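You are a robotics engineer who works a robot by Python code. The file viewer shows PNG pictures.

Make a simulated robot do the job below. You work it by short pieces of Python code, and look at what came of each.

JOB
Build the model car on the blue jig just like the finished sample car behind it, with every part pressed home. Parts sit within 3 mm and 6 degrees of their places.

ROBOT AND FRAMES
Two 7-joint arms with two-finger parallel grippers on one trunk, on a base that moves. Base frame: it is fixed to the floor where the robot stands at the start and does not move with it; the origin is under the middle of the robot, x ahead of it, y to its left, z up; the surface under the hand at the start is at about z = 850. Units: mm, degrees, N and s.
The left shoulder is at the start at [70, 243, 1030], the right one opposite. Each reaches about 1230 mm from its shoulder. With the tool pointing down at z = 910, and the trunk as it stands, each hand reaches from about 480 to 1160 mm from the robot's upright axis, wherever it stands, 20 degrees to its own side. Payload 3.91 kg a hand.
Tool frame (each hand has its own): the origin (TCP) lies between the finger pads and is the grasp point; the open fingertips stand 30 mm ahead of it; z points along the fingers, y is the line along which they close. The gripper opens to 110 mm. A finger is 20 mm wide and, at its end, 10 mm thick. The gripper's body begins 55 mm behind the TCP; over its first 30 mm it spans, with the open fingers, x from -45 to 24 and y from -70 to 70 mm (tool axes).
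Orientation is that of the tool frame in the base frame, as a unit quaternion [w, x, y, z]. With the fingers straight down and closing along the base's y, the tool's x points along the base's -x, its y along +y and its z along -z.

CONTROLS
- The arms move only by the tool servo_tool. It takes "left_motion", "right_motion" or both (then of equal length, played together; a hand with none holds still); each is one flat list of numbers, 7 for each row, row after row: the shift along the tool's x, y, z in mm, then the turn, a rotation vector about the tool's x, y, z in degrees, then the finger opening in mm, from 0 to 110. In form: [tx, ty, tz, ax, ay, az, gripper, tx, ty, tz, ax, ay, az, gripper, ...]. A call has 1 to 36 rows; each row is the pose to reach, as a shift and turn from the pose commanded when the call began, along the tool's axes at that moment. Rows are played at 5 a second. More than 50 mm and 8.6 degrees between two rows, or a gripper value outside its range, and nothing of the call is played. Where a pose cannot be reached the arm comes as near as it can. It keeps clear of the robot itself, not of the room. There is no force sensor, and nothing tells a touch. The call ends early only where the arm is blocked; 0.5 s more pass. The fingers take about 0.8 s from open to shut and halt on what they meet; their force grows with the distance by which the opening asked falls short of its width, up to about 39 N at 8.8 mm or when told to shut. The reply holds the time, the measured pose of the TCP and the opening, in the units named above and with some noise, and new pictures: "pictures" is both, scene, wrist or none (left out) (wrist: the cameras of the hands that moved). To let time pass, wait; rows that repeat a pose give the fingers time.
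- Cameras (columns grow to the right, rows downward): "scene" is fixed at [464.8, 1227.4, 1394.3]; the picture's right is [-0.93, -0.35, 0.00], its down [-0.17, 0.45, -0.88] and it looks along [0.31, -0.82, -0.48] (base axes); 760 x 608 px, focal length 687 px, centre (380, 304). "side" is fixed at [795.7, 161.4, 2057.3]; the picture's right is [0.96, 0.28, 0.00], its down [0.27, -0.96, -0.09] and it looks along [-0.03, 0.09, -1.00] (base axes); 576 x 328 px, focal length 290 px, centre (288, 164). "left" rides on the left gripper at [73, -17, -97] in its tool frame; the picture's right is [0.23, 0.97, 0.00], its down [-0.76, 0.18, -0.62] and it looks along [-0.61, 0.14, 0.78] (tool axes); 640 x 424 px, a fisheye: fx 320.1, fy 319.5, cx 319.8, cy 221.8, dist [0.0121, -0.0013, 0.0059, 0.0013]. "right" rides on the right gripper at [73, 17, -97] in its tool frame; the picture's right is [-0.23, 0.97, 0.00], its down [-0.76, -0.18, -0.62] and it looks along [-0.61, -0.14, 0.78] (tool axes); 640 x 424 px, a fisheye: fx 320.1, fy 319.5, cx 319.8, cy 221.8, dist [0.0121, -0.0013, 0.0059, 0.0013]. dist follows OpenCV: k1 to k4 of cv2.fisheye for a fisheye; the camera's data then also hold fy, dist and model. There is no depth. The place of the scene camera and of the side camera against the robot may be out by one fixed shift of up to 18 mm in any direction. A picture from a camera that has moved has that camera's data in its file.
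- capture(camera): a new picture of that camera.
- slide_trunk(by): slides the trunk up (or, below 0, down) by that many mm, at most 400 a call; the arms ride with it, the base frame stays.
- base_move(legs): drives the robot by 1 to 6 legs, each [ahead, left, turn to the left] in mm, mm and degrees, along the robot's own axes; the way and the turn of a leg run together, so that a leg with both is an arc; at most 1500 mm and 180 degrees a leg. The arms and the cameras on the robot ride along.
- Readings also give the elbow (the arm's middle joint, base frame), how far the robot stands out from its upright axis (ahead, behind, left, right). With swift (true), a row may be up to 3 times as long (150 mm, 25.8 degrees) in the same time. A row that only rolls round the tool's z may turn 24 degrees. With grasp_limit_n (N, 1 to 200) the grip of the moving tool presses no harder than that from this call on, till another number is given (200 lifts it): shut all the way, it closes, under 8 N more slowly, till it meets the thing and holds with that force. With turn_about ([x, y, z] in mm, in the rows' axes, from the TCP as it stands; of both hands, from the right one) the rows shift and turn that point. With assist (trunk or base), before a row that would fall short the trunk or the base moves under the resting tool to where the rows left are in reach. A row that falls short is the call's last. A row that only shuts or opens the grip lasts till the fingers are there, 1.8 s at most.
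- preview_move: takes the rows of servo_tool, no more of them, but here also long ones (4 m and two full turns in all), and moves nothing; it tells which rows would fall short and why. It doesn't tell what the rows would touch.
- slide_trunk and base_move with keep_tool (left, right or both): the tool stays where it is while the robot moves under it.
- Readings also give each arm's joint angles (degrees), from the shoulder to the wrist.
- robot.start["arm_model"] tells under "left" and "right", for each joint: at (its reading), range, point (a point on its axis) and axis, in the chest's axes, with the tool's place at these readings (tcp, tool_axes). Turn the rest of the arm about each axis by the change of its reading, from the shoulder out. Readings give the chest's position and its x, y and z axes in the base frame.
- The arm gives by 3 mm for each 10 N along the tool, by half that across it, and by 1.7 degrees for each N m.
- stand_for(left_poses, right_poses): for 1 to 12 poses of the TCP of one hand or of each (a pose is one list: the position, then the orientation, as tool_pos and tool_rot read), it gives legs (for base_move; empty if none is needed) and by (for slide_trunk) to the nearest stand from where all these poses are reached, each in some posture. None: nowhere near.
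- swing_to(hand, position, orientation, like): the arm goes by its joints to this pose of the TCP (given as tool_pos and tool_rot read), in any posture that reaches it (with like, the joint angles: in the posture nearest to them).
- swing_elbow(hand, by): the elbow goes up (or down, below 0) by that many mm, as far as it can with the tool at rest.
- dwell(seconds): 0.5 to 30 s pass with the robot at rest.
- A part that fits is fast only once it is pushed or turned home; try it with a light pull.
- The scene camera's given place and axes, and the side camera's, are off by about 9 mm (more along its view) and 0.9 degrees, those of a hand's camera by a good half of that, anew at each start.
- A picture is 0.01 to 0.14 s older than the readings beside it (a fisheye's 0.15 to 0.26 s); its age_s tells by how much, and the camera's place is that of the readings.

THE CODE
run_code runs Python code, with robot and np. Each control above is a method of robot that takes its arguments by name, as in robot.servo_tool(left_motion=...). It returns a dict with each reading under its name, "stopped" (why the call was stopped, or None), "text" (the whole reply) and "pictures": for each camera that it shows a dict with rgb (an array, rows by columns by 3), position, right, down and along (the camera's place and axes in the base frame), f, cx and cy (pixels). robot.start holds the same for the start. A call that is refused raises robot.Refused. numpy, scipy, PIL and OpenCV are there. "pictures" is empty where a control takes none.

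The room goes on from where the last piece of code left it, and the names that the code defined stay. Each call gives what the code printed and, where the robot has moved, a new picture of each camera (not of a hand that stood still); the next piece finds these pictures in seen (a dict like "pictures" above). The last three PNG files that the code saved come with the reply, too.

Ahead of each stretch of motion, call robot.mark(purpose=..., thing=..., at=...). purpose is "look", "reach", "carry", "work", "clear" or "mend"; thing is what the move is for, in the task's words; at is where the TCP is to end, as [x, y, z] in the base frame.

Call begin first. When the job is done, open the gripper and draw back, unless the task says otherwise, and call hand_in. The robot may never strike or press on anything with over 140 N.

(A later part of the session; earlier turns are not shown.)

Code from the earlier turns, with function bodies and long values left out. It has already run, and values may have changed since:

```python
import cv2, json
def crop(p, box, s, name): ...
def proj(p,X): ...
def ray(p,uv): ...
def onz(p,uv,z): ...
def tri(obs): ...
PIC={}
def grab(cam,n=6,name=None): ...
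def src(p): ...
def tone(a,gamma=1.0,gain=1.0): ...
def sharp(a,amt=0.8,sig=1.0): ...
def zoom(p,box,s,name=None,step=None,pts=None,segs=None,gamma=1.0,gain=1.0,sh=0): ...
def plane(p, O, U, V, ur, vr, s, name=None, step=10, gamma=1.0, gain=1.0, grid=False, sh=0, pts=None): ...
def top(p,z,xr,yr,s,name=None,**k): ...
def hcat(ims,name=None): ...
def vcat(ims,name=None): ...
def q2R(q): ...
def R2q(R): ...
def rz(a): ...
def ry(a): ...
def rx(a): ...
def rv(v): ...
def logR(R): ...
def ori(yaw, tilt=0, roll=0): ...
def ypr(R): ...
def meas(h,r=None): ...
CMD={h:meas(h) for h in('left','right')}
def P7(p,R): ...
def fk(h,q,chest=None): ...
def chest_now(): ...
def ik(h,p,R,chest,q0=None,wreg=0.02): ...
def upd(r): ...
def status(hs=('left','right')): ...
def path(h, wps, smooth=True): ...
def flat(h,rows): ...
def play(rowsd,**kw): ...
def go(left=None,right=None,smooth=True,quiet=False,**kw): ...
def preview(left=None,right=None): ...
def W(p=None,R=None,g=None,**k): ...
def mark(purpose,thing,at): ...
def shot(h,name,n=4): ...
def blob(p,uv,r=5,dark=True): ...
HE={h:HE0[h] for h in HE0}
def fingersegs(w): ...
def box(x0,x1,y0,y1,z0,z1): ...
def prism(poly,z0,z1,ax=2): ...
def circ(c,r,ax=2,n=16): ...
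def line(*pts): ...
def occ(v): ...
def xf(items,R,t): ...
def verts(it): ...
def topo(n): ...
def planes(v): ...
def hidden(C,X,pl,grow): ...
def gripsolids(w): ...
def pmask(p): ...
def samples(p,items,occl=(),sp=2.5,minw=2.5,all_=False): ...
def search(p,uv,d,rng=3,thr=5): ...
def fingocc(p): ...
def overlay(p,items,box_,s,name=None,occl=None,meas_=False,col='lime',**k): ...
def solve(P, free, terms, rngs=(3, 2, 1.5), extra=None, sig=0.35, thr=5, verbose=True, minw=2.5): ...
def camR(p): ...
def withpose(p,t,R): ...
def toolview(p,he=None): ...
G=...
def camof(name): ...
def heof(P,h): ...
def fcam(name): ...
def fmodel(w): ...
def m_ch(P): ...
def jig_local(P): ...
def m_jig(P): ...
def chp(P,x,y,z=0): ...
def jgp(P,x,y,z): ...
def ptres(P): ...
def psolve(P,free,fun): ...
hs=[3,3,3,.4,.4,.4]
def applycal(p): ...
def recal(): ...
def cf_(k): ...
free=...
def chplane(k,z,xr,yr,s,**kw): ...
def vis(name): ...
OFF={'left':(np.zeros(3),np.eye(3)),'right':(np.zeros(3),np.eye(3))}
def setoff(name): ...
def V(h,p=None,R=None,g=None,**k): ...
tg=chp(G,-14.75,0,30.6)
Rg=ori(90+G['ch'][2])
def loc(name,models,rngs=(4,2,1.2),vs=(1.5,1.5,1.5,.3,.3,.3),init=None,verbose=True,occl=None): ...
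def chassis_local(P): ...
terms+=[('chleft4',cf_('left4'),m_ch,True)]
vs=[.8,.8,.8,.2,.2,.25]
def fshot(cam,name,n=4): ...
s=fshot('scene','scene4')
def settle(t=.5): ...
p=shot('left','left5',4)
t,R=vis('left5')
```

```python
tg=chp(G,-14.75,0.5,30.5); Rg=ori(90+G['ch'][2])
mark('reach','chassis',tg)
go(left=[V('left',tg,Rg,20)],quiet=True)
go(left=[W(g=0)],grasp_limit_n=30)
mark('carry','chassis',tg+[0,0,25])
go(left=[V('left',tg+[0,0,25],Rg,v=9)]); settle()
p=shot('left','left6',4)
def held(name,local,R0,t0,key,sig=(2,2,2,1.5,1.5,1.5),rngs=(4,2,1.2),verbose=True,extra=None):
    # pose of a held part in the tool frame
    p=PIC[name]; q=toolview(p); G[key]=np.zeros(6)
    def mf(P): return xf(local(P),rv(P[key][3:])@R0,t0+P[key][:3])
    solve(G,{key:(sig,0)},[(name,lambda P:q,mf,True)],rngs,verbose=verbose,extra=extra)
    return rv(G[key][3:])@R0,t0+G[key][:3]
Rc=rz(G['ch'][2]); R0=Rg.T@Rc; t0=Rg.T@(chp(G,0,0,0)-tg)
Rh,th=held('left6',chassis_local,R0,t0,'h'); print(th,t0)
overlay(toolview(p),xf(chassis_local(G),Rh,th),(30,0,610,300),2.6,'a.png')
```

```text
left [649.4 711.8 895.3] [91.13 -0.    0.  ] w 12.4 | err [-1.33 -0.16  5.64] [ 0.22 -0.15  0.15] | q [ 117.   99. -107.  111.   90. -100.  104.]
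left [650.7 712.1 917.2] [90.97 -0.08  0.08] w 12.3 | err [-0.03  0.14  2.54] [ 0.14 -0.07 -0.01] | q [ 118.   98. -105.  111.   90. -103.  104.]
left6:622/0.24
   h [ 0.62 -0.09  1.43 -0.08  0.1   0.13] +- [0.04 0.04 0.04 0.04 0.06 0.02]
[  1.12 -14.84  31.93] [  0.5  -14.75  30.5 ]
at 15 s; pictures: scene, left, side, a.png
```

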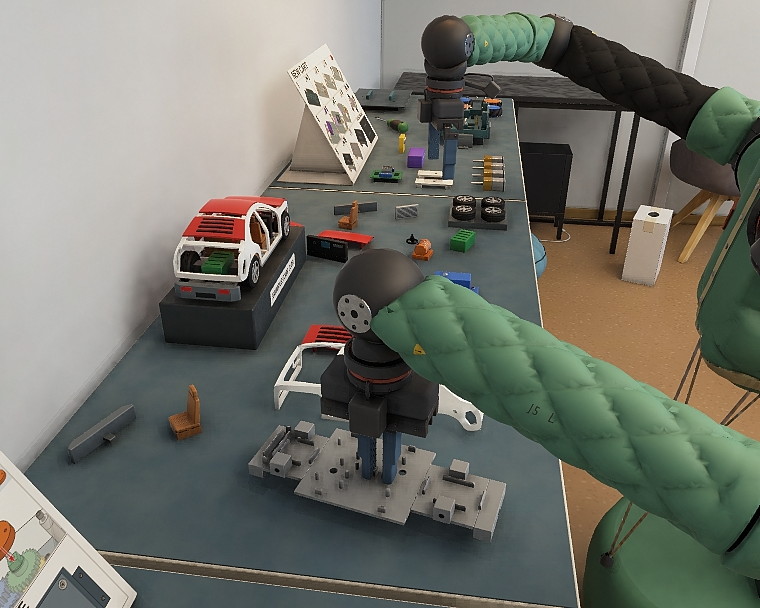

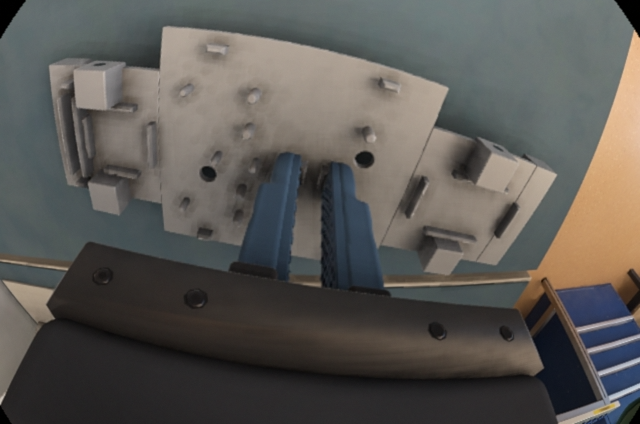

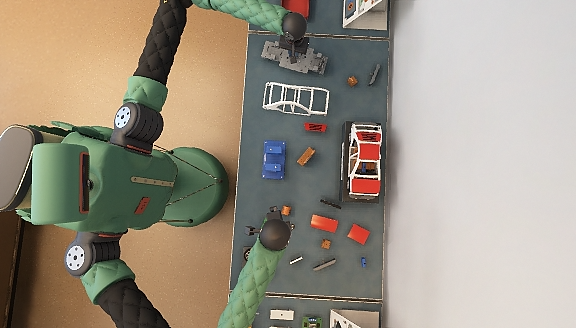

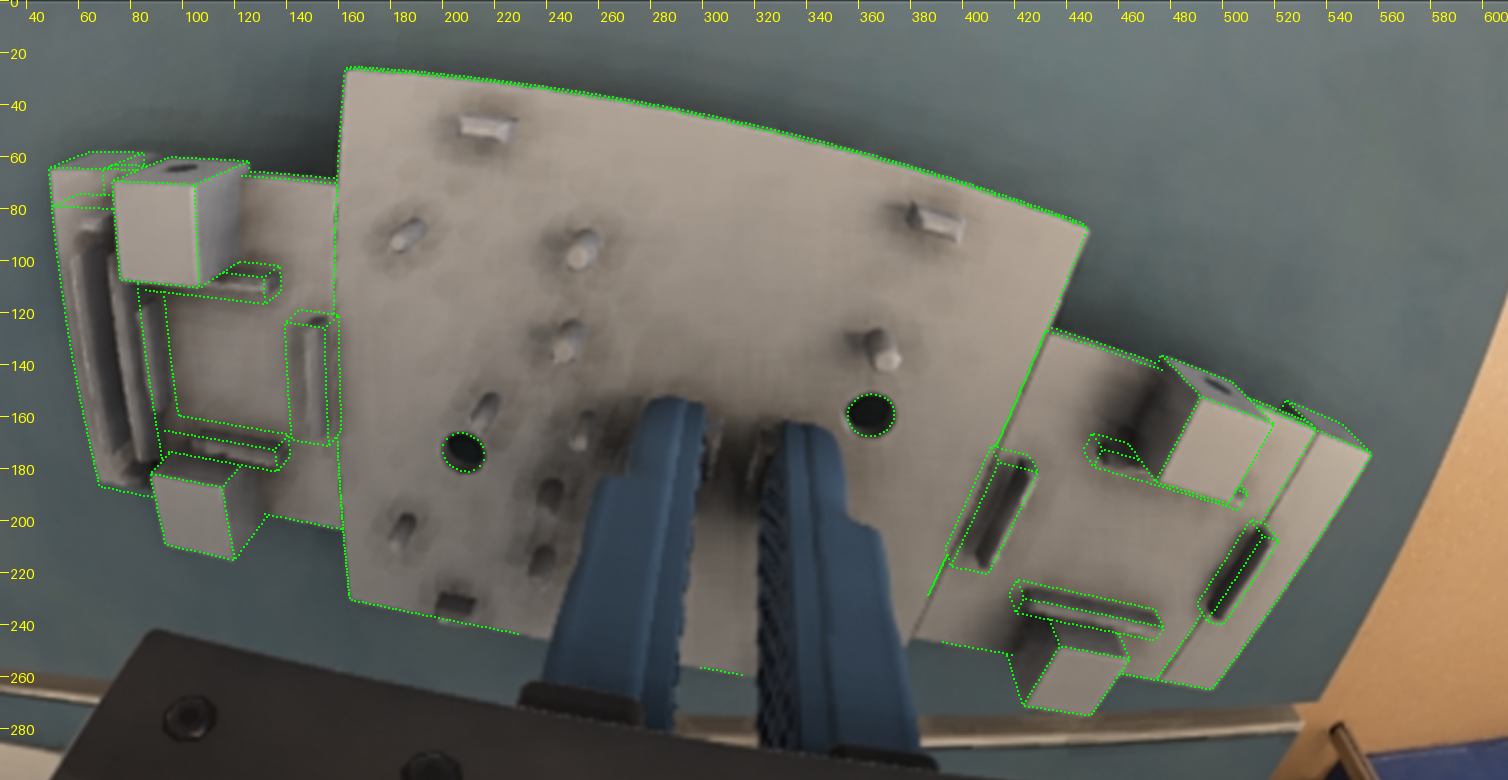

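```python
HELD={'left':(Rh,th)}
shot('right','right3',6)
def tool_for(h,Rp,tp):
    Rh,th=HELD[h]; Rt=Rp@Rh.T; return np.array(tp)-Rt@th,Rt
OFF['left']=(np.array([1.5,0,-2.5]),np.eye(3))
Rj=rz(G['jig'][2]); home=jgp(G,0.9,0,G['jigs'][6]+3.2); print(home)
tp,Rt=tool_for('left',Rj,home+[0,0,30]); print(tp,ypr(Rt))
mark('carry','chassis',tp)
wp=[V('left',[652,705,985],ori(91),v=25),V('left',[660,640,1020],ori(84),v=32),V('left',[685,400,1020],ori(35),v=35,w=6.5),V('left',tp+[0,10,45],Rt,v=30,w=6.5),V('left',tp,Rt,v=15)]
preview(left=wp)
go(left=wp); settle()
shot('left','left7'); shot('right','right4'); fshot('scene','scene5')
zoom(PIC['right4'],(420,0,640,200),6,'a.png')
```

```text
[696.17 274.48 898.59]
[693.79 289.21 960.5 ] [13.28  0.1  -0.08]
left every row is in reach
left [696.3 288.7 959.5] [13.21  0.1  -0.13] w 12.3 | err [ 1.01 -0.51  1.5 ] [-0.04 -0.01 -0.07] | q [ 115.   65. -102.  130.  104.  -91.   77.]
at 20 s; pictures: scene, left, side, a.png
```

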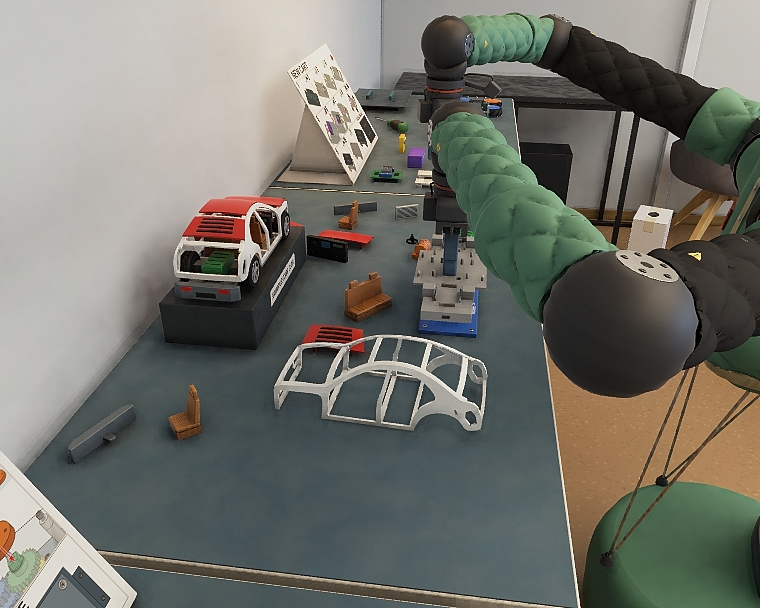

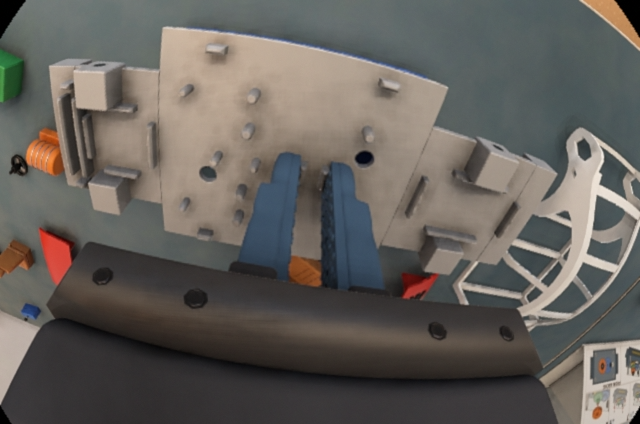

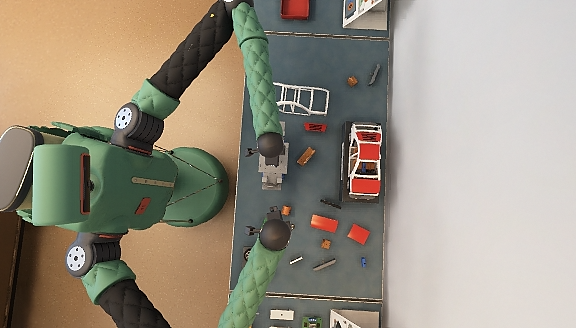

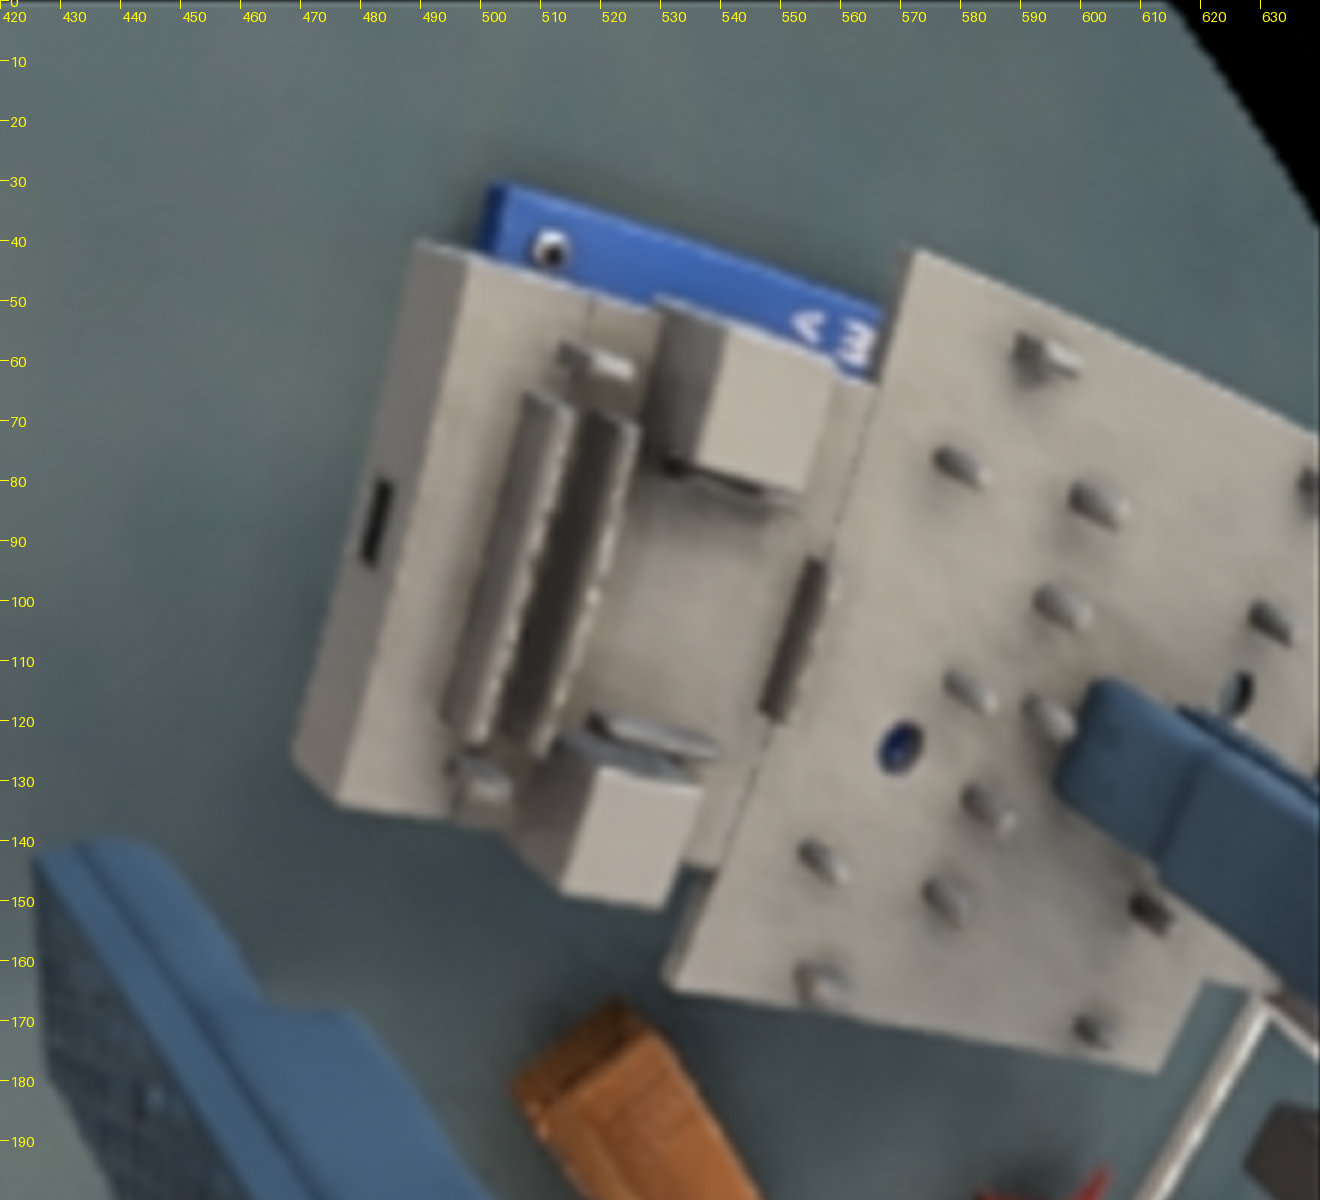

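```python
def track(a,b,z=858,excl=[]):
    A,B=PIC[a],PIC[b]; ga,gb=[cv2.cvtColor(x['rgb'],cv2.COLOR_RGB2GRAY) for x in(A,B)]
    m=pmask(A).copy()
    for v in fingocc(A): cv2.fillConvexPoly(m,cv2.convexHull(proj(A,v).astype(np.int32)),0)
    for bx in excl: m[bx[1]:bx[3],bx[0]:bx[2]]=0
    m=cv2.erode(m,np.ones((17,17),np.uint8))
    p0=cv2.goodFeaturesToTrack(ga,80,.03,8,mask=m); p1,st,er=cv2.calcOpticalFlowPyrLK(ga,gb,p0,None,winSize=(11,11),maxLevel=2)
    ok=st[:,0]>0; return p0[ok,0]+.5,p1[ok,0]+.5
ta,tb=track('right3','right4',excl=[(450,0,640,424)]); print(len(ta),np.median(tb-ta,0))
G['hov']=np.r_[home+[0,0,30],0,0,0.]
def m_hov(P): return xf(chassis_local(P),rv(P['hov'][3:])@Rj,P['hov'][:3])
def m_jighov(P): return m_jig(P)+[occ(verts(i)) for i in m_hov(P)[:9]]
PIC['scene5']['mask']=[[(425,0),(760,0),(760,420),(540,330),(470,250),(460,280),(440,280),(440,225),(425,222)]]
PIC['right4']['mask']=[[(595,108),(640,120),(640,175),(592,135)]]
def robust(r,c=.5): return np.sign(r)*c*np.sqrt(np.log1p((r/c)**2))
def ex1(P):
    X=onz(cf_('right3')(P),ta,858); r=robust((proj(cf_('right4')(P),X)-tb).ravel())/.3
    c=cf_('left5')(P); t,R=heof(P,'left'); Rt=camR(c).T@R; z=(c['position']-Rt@t)[2]-P['tz'][0]-P['chs'][3]
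    return np.r_[r,(z-30.2)/.5]
terms=[('ch'+k,cf_(k),m_ch,True) for k in('left0','left1','left2','left3','left5','scene0')]+[('jig'+k,cf_(k),m_jig,True) for k in('left0','right3','scene0')]
terms+=[('f'+k,fcam(k),fmodel(PIC[k]['w']),False) for k in('left0','left1','left5','right0','right1','right3')]
terms+=[('hov'+k,cf_(k),m_hov,True) for k in('left7','right4','scene5')]+[('jh'+k,cf_(k),m_jighov,True) for k in('left7','right4')]
free={'D_left':(hs,0),'D_right':(hs,0),'D_scene':([10,10,15,.7,.7,.7],0),'N_left':(.7,0),'N_right':(.7,0),'tz':(3,850),'ch':10,'chs':1.5,'jig':10,'jigs':2,'fing':([.3,.5,.3,.01],[10,30,0,0]),'hov':[5,5,5,1,1,1]}
VS=[.8,.8,.8,.1,.1,.12]
for k in('left0','left1','left5','left7','right3','right4'): G.setdefault('v_'+k,np.zeros(6)); free['v_'+k]=(VS,0)
for k in('left2','left3'): free['v_'+k]=([2,2,2,.3,.3,1],0)
solve(G,free,terms,rngs=(4,2.5,1.5),extra=ex1); recal()
for k in('left0','left1','left5','left7','right3','right4'): setoff(k) if 'cmd' in PIC[k] else None
print(HE['left'][0],HE['right'][0])
def pins(P): return [circ(jgp(P,s*P['chs'][10],s*P['chs'][11],P['jigs'][6]+z),r) for s in(-1,1) for z,r in((0,3.8),)]
hcat([overlay(PIC['right3'],m_jig(G)+pins(G),None,750),overlay(PIC['scene0'],m_jig(G)+pins(G),None,750)],'a.png')
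hcat([overlay(PIC['right4'],m_jig(G)+m_hov(G),(460,15,640,190),4.5),overlay(PIC['scene5'],m_jig(G)+m_hov(G),(405,235,495,345),7)],'b.png')
overlay(PIC['left7'],m_jig(G)+m_hov(G),(150,10,460,190),4.8,'c.png')
```

```text
80 [0.02 0.03]
chleft0:301/0.27 chleft1:136/0.19 chleft2:379/0.20 chleft3:500/0.21 chleft5:642/0.24 chscene0:287/0.20 jigleft0:175/0.23 jigright3:263/0.15 jigscene0:169/0.39 fleft0:161/0.30 fleft1:172/0.38 fleft5:171/0.66 fright0:180/0.29 fright1:179/0.23 fright3:178/0.24 hovleft7:685/0.25 hovright4:307/0.19 hovscene5:112/0.22 jhleft7:0/0.00 jhright4:26/0.13
   D_left [ 4.35  1.91 -1.49 -0.29  0.13  0.26] +- [0.46 0.58 0.59 0.06 0.05 0.04]
   D_right [ 2.8  -0.93 -3.62  0.19 -0.09 -0.81] +- [0.63 0.64 0.64 0.07 0.07 0.05]
   D_scene [ 14.31  -6.49 -16.4    0.39   0.41   0.59] +- [1.43 1.26 1.5  0.07 0.08 0.07]
   N_left [-1.36 -0.43  0.05] +- [0.46 0.46 0.57]
   N_right [ 0.72  0.63 -0.33] +- [0.57 0.59 0.58]
   tz [850.07] +- [0.81]
   ch [662.58 712.08   0.78] +- [0.56 0.6  0.08]
   chs [ 60.84  55.5   35.97  14.4  126.8   89.38   8.84  37.86  20.15  13.79  35.58  12.05   4.3    3.48 109.36 145.52  94.82 126.85  -0.75] +- [0.1  0.1  0.07 0.18 0.22 0.16 0.03 0.07 0.05 0.06 0.09 0.07 0.05 0.19 0.29 0.26 0.17 0.22 0.07]
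   jig [696.3  273.91 -76.71] +- [0.57 0.56 0.1 ]
   jigs [77.7  44.87  5.81 21.56 49.51 29.64 44.99 70.9  36.  ] +- [0.33 0.1  0.49 0.14 0.15 0.15 0.45 2.   2.  ]
   fing [ 9.58 29.21  0.21  0.  ] +- [0.02 0.37 0.04 0.01]
   hov [698.16 274.25 927.27   0.02  -0.07  -0.03] +- [0.54 0.57 0.71 0.08 0.1  0.08]
   v_left0 [-0.17  0.13  0.04 -0.05 -0.02 -0.08] +- [0.57 0.56 0.5  0.07 0.08 0.07]
   v_left1 [-0.5   0.23 -0.22  0.01  0.04  0.01] +- [0.59 0.58 0.64 0.09 0.09 0.1 ]
   v_left5 [ 0.27 -0.74  0.8   0.06 -0.   -0.16] +- [0.59 0.6  0.48 0.07 0.05 0.07]
   v_left7 [-0.22  0.65 -0.23  0.02  0.01 -0.16] +- [0.51 0.55 0.47 0.08 0.09 0.08]
   v_right3 [ 0.44 -0.07 -0.13 -0.05 -0.05  0.07] +- [0.51 0.53 0.52 0.07 0.07 0.07]
   v_right4 [ 0.53 -0.04 -0.13 -0.07 -0.04  0.07] +- [0.51 0.52 0.51 0.06 0.07 0.07]
   v_left2 [-1.32 -0.06 -1.07 -0.07 -0.14 -0.04] +- [0.64 0.7  0.48 0.18 0.13 0.08]
   v_left3 [-0.58 -0.72  0.1  -0.02 -0.14 -0.62] +- [0.6  0.61 0.45 0.11 0.07 0.08]
vis left1 [ 778.61  641.34 1180.83] [-0.01 -0.11 -0.04] cmd-vis [ 1.59 -2.14  0.07] [-0.07  0.    0.01] read-vis [ 1.59 -2.14  0.07] [-0.07  0.    0.01]
vis left5 [647.06 713.06 895.6 ] [90.97  0.07 -0.21] cmd-vis [ 2.87 -0.21 -4.52] [-0.15  0.18  0.21] read-vis [ 1.74  0.54 -1.4 ] [0.   0.13 0.16]
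vis left7 [695.57 288.89 958.52] [13.08  0.03 -0.14] cmd-vis [-0.28  0.32 -0.52] [ 0.07 -0.05  0.2 ] read-vis [ 0.73 -0.09  1.38] [ 0.02 -0.06  0.13]
vis right3 [ 790.6    39.55 1040.1 ] [29.77  0.24 -0.28] cmd-vis [-0.6   0.45 -0.1 ] [0.12 0.35 0.23] read-vis [-0.1  -0.65  1.6 ] [ 0.1  -0.01 -0.12]
vis right4 [ 790.68   39.48 1039.9 ] [29.77  0.23 -0.29] cmd-vis [-0.68  0.52  0.1 ] [0.14 0.34 0.23] read-vis [-0.08 -0.68  1.6 ] [ 0.12 -0.02 -0.12]
[ 73.07 -13.27 -99.31] [ 77.    21.24 -99.58]
at 20 s; pictures: a.png, b.png, c.png
```

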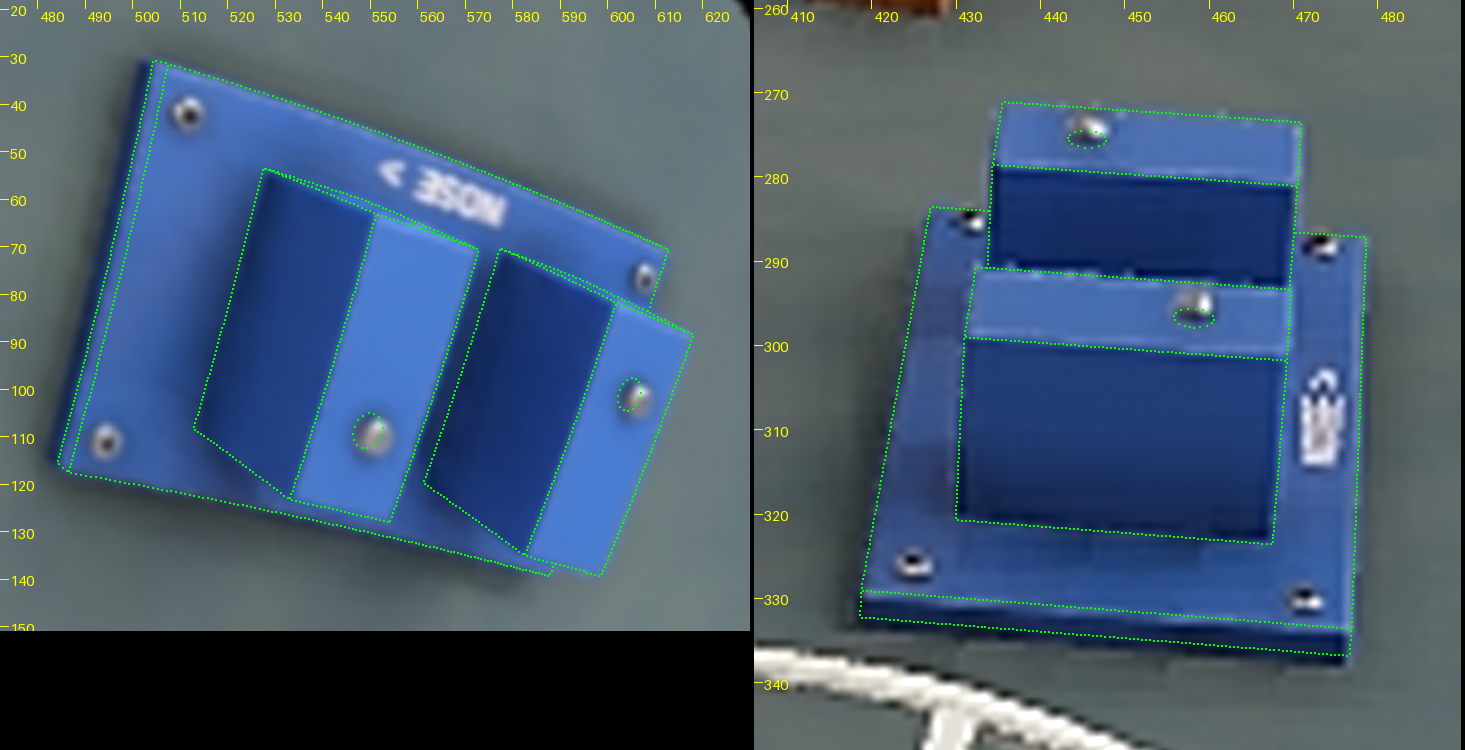

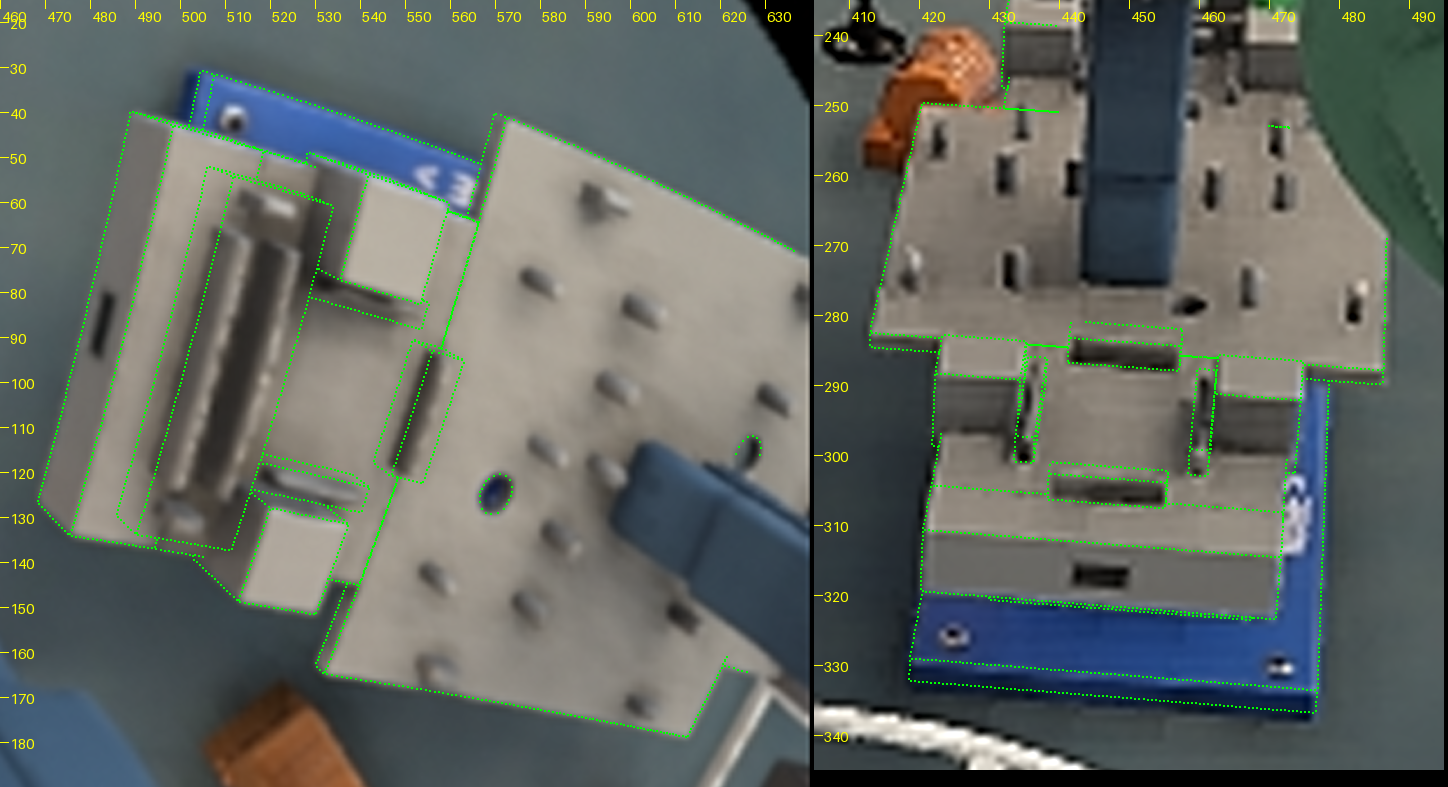

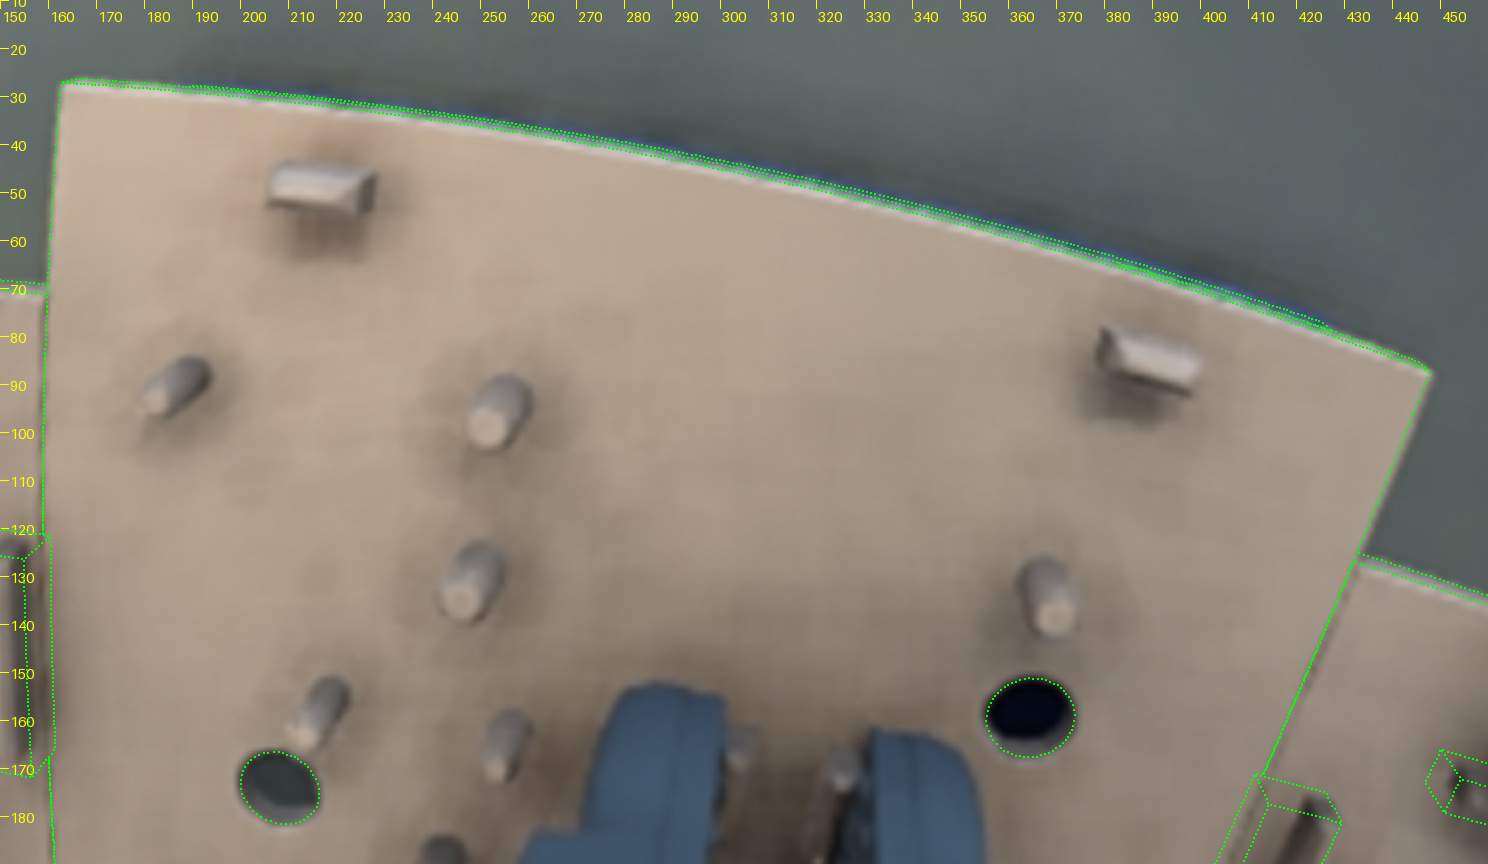

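```python
G['jigs'][0]=80; G['jigs'][2]=6.5
solve(G,free,terms,rngs=(2,1.3),extra=ex1,verbose=False); recal(); print(G['jig'],G['jigs'],G['hov'],G['tz'],G['chs'])
setoff('left7')
def part_pose(h,name):
    t,R=vis(name); Rh,th=HELD[h]; return R@Rh,t+R@th
t,R=vis('left7'); Rp=rv(G['hov'][3:])@Rj; HELD['left']=(R.T@Rp,R.T@(G['hov'][:3]-t)); print(HELD['left'][1])
Rj0=Rj; Rjj=rz(G['jig'][2]); home=jgp(G,-G['chs'][18],0,G['jigs'][6]+G['chs'][13]); print(home)
tp,Rt=tool_for('left',Rjj,home+[0,0,8])
mark('carry','chassis',tp-[0,0,8])
go(left=[V('left',tp,Rt,v=10)]); settle()
shot('left','left8'); shot('right','right5'); fshot('scene','scene6')
PIC['scene6']['mask']=[[(425,0),(760,0),(760,420),(540,340),(470,260),(460,292),(440,292),(440,235),(425,232)]]
PIC['right5']['mask']=[[(580,104),(640,116),(640,175),(576,135)]]
G['hov8']=np.r_[home+[0,0,8],0,0,0.]
def m_hov8(P): return xf(chassis_local(P),rv(P['hov8'][3:])@Rjj,P['hov8'][:3])
ta2,tb2=track('right3','right5',excl=[(450,0,640,424)])
G['v_right5']=G['v_right4'].copy(); G['v_left8']=G['v_left7'].copy()
def ex2(P):
    X=onz(cf_('right3')(P),ta2,858); return robust((proj(cf_('right5')(P),X)-tb2).ravel())/.3
solve(G,{'hov8':[5,5,5,1,1,1],'v_right5':(VS,G['v_right4'].copy()),'v_left8':(VS,G['v_left7'].copy())},[(k,cf_(k),m_hov8,True) for k in('left8','right5','scene6')],extra=ex2); recal(); setoff('left8')
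print('off',G['hov8'][:3]-home)
overlay(PIC['left8'],m_jig(G)+m_hov8(G)+pins(G),(150,10,460,190),4.8,'c.png')
```

```text
[696.25 273.79 -76.7 ] [80.88 44.83  6.44 21.56 49.49 29.65 45.63 70.9  36.  ] [698.08 274.34 927.47   0.01  -0.08  -0.02] [849.81] [ 60.82  55.49  35.97  14.42 126.82  89.39   8.83  37.86  20.15  13.77  35.57  12.05   4.3    3.53 109.07 145.48  94.81 126.8   -0.73]
vis left7 [695.47 288.98 958.72] [13.08  0.04 -0.13] cmd-vis [-0.18  0.23 -0.71] [ 0.06 -0.05  0.2 ] read-vis [ 0.83 -0.18  1.18] [ 0.02 -0.06  0.13]
[  0.79 -14.78  31.28]
[696.42 273.08 898.97]
left [693.6 288.6 937.9] [13.21  0.1  -0.13] w 12.3 | err [-0.03  0.65  0.39] [-0.03 -0.09 -0.24] | q [ 113.   66. -102.  131.  102.  -90.   78.]
left8:668/0.24 right5:336/0.21 scene6:108/0.25
   hov8 [695.72 273.5  907.55   0.05  -0.18  -0.26] +- [0.11 0.17 0.16 0.07 0.09 0.05]
   v_right5 [ 0.55  0.   -0.05 -0.06 -0.02  0.07] +- [0.11 0.13 0.13 0.03 0.03 0.01]
   v_left8 [ 0.78 -1.13 -0.43  0.02 -0.   -0.27] +- [0.13 0.16 0.15 0.07 0.08 0.05]
vis left8 [693.04 288.22 938.79] [12.98  0.14 -0.15] cmd-vis [ 0.59 -0.28 -1.28] [0.05 0.14 0.47] read-vis [ 0.66  0.38 -0.69] [0.01 0.04 0.23]
off [-0.7   0.42  8.58]
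at 22 s; pictures: scene, left, side, c.png
```

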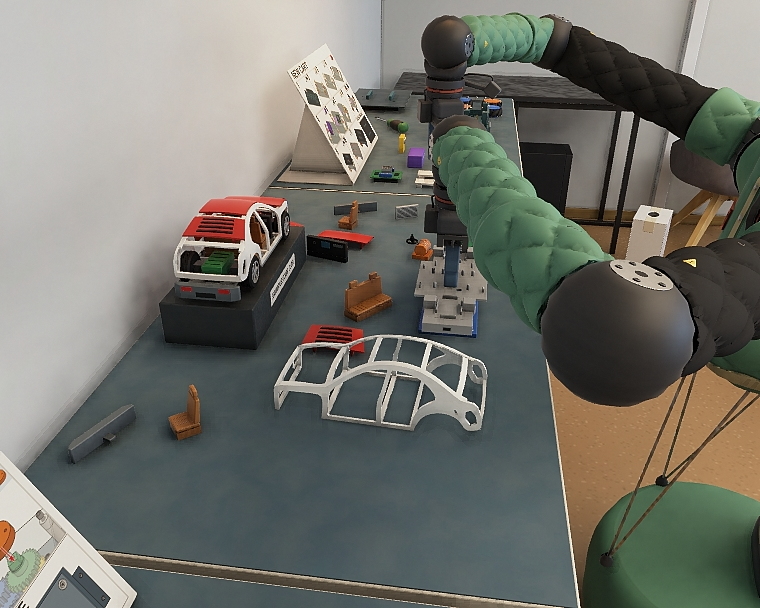

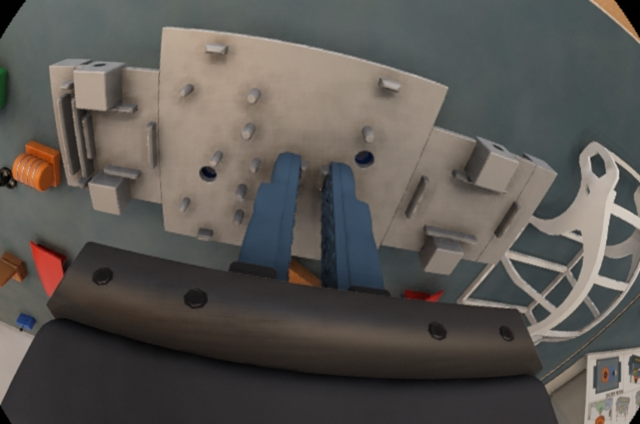

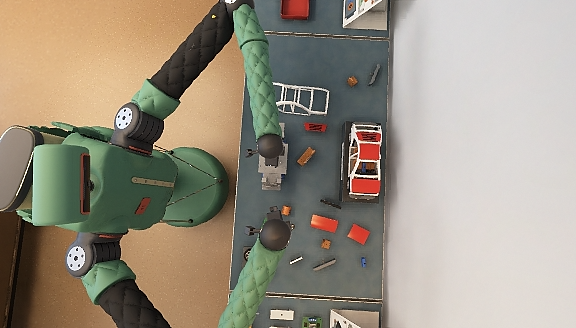

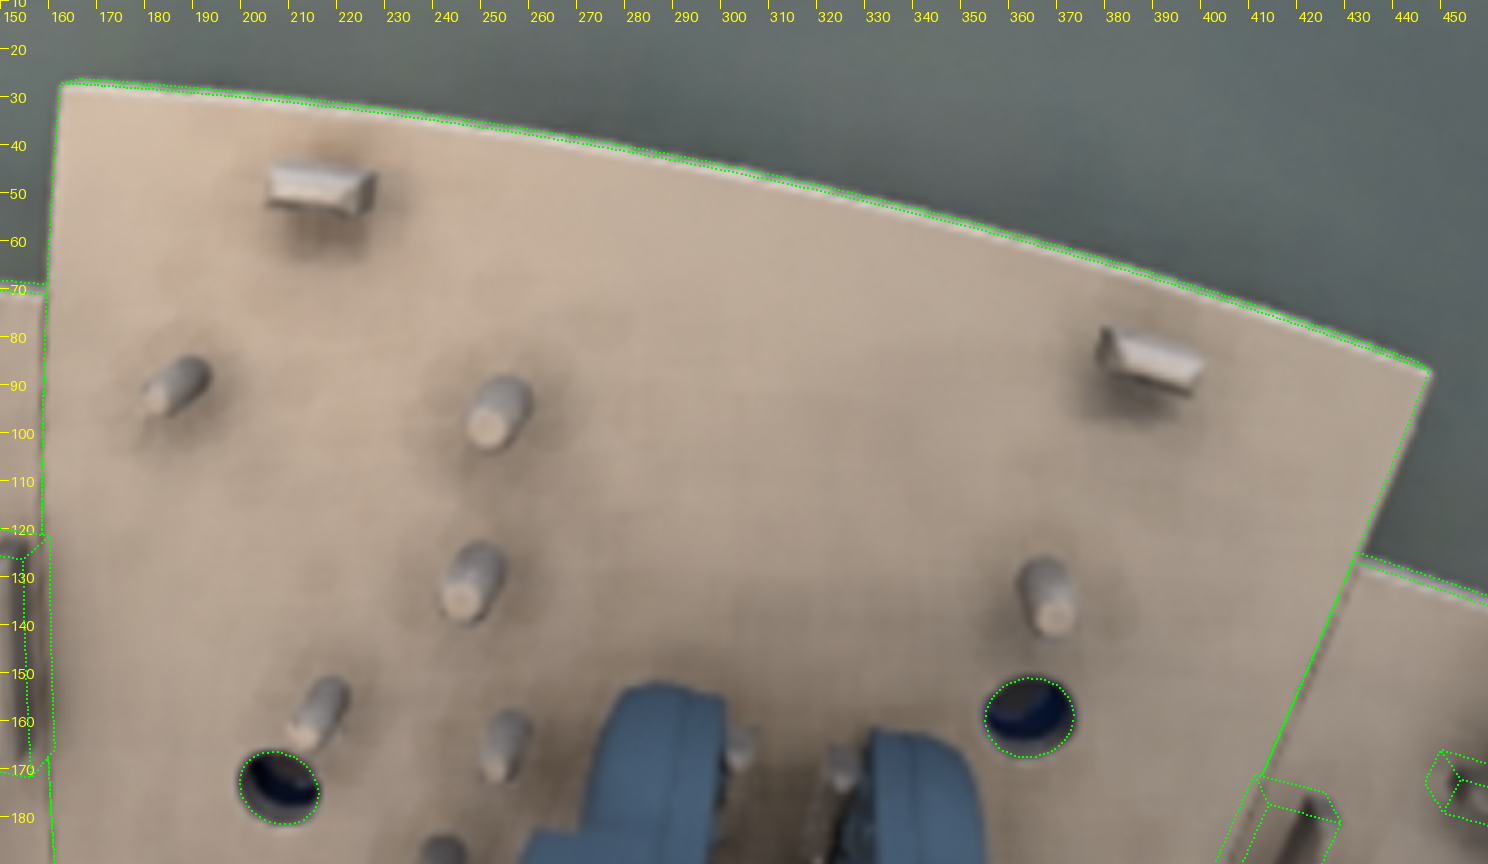

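```python
t,R=vis('left8'); Rp=rv(G['hov8'][3:])@Rjj; HELD['left']=(R.T@Rp,R.T@(G['hov8'][:3]-t))
tp,Rt=tool_for('left',Rjj,home)
mark('carry','chassis',tp)
go(left=[V('left',tp+[0,0,4],Rt,v=3),V('left',tp,Rt,v=2.5)],quiet=True)
mark('work','chassis',tp)
go(left=[V('left',tp-[0,0,6],Rt,v=3)]); settle(); status(['left'])
shot('left','left9'); shot('right','right6'); fshot('scene','scene7')
PIC['scene7']['mask']=[[(425,0),(760,0),(760,420),(540,340),(470,260),(460,296),(440,296),(440,239),(425,236)]]
PIC['right6']['mask']=[[(574,101),(640,114),(640,175),(570,135)]]
G['car']=np.r_[home,0,0,0.]
def m_car(P): return xf(chassis_local(P),rv(P['car'][3:])@Rjj,P['car'][:3])
ta3,tb3=track('right3','right6',excl=[(450,0,640,424)])
G['v_right6']=G['v_right4'].copy(); G['v_left9']=G['v_left8'].copy()
def ex3(P):
    X=onz(cf_('right3')(P),ta3,858); return robust((proj(cf_('right6')(P),X)-tb3).ravel())/.3
solve(G,{'car':[5,5,5,1,1,1],'v_right6':(VS,G['v_right4'].copy()),'v_left9':([1.5,1.5,3,.3,.3,.3],G['v_left8'].copy())},[(k,cf_(k),m_car,True) for k in('left9','right6','scene7')],extra=ex3); recal(); setoff('left9')
print('off',G['car'][:3]-home)
overlay(PIC['left9'],m_car(G),(150,10,460,190),4.8,'c.png')
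```

```text
left [693.5 288.1 931. ] [13.78 -0.01 -0.11] w 12.3 | err [-0.86  0.56  8.08] [-0.   -0.16  0.07] | q [ 112.   66. -103.  131.  102.  -90.   78.]
left [693.5 288.1 931. ] [13.78 -0.01 -0.11] w 12.3 | err [-0.86  0.56  8.08] [-0.   -0.16  0.07] | q [ 112.   66. -103.  131.  102.  -90.   78.]
left9:684/0.26 right6:301/0.19 scene7:121/0.30
   car [696.41 273.01 900.13   0.13  -0.04   0.25] +- [0.12 0.19 0.16 0.1  0.14 0.06]
   v_right6 [ 0.39  0.08 -0.09 -0.07 -0.03  0.08] +- [0.12 0.14 0.14 0.03 0.03 0.01]
   v_left9 [ 0.58 -0.56 -0.73  0.08  0.03 -0.26] +- [0.15 0.17 0.16 0.1  0.14 0.06]
vis left9 [693.7  287.54 931.41] [13.46  0.04 -0.01] cmd-vis [ 0.66  0.   -8.48] [-0.11  0.19  0.24] read-vis [-0.2   0.56 -0.41] [-0.12  0.03  0.32]
off [-0.   -0.07  1.16]
at 24 s; pictures: scene, left, side, c.png
```

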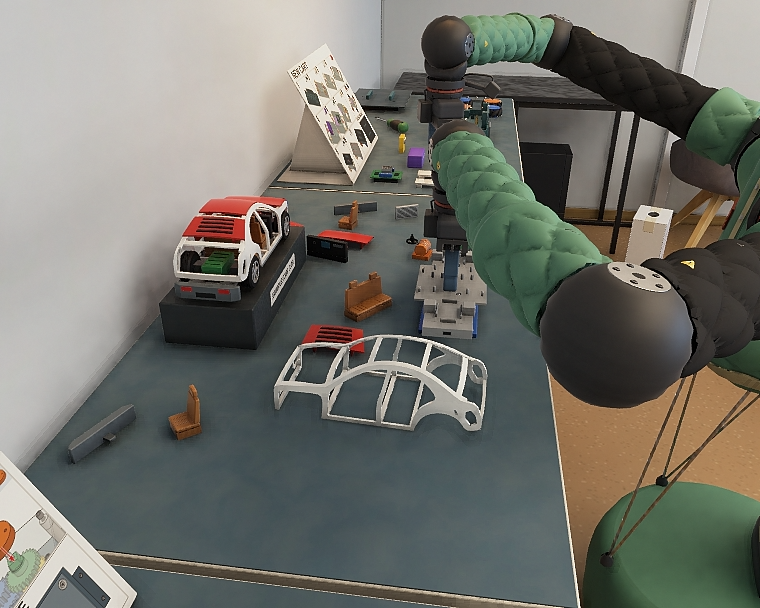

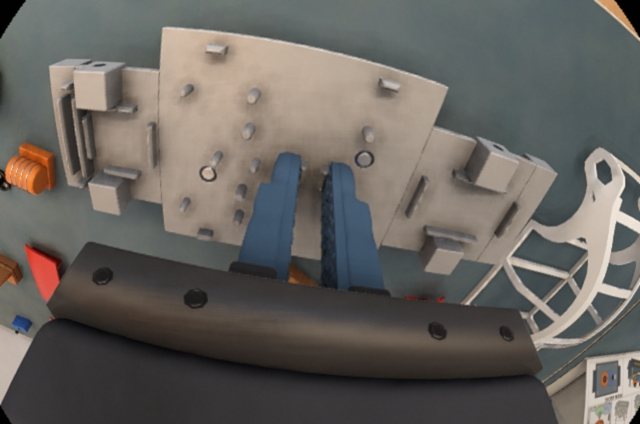

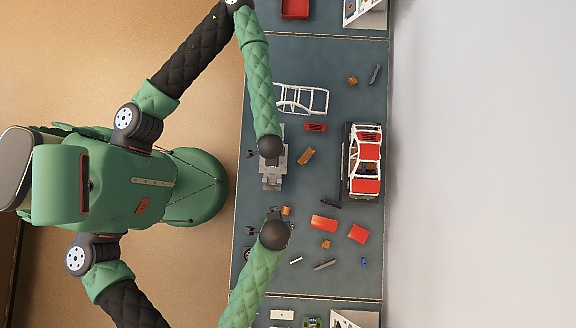

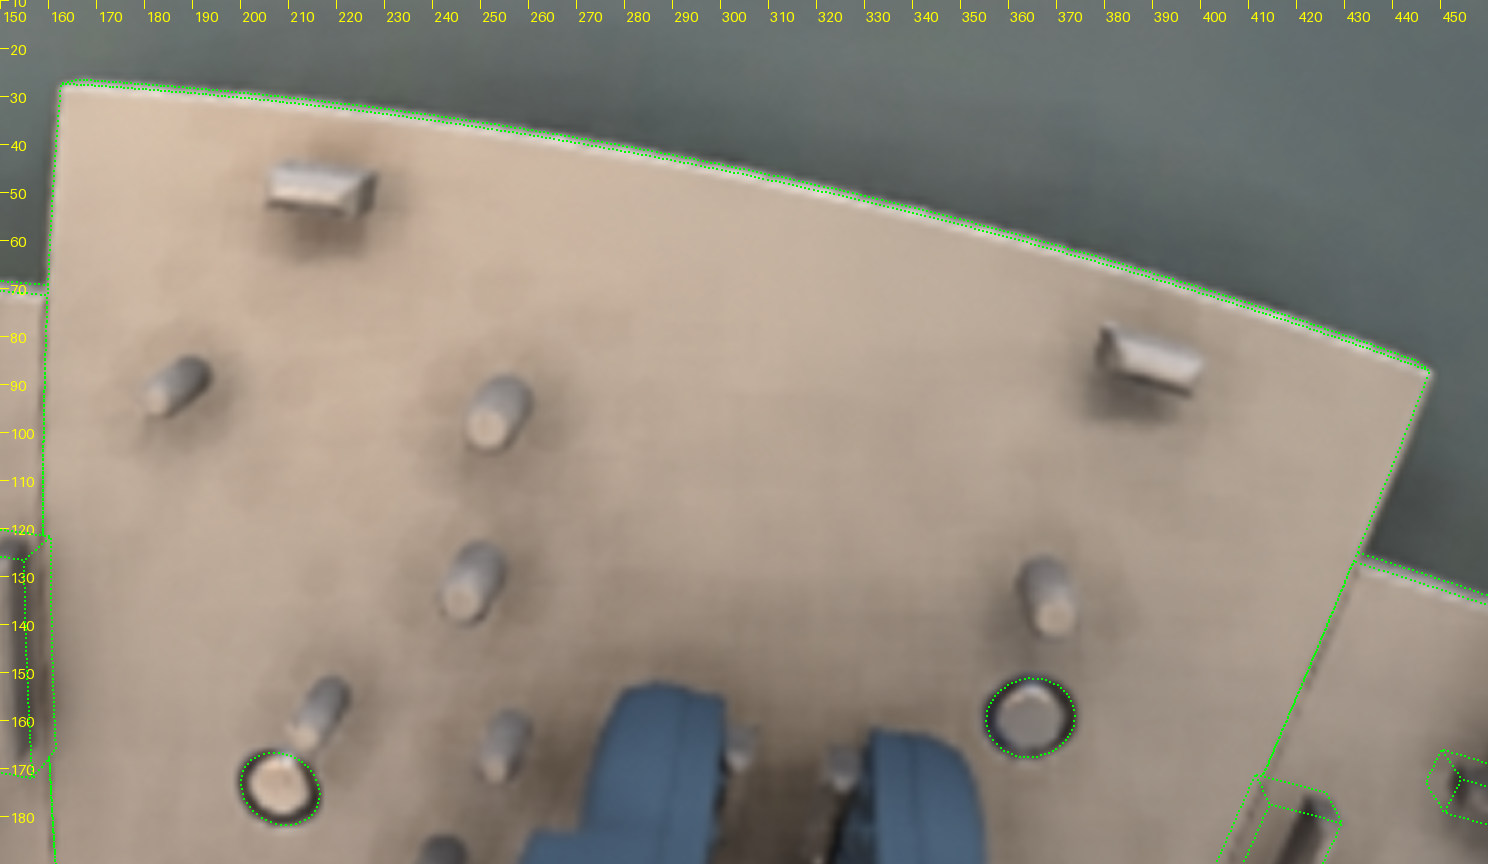

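```python
mark('work','chassis',tp)
go(left=[W(CMD['left'][0]+[0,0,11.5],v=4)]); settle(); status(['left'])
shot('left','left10'); 
zoom(PIC['left10'],(150,110,420,200),5,'c.png')
```

```text
left [693.5 288.1 931. ] [13.78 -0.01 -0.11] w 12.3 | err [-0.86  0.56 -3.42] [-0.   -0.16  0.07] | q [ 112.   66. -102.  131.  102.  -90.   78.]
left [693.5 288.2 931. ] [13.78 -0.01 -0.11] w 12.3 | err [-0.86  0.66 -3.42] [-0.   -0.16  0.07] | q [ 112.   66. -102.  131.  102.  -90.   78.]
at 26 s; pictures: scene, side, c.png
```

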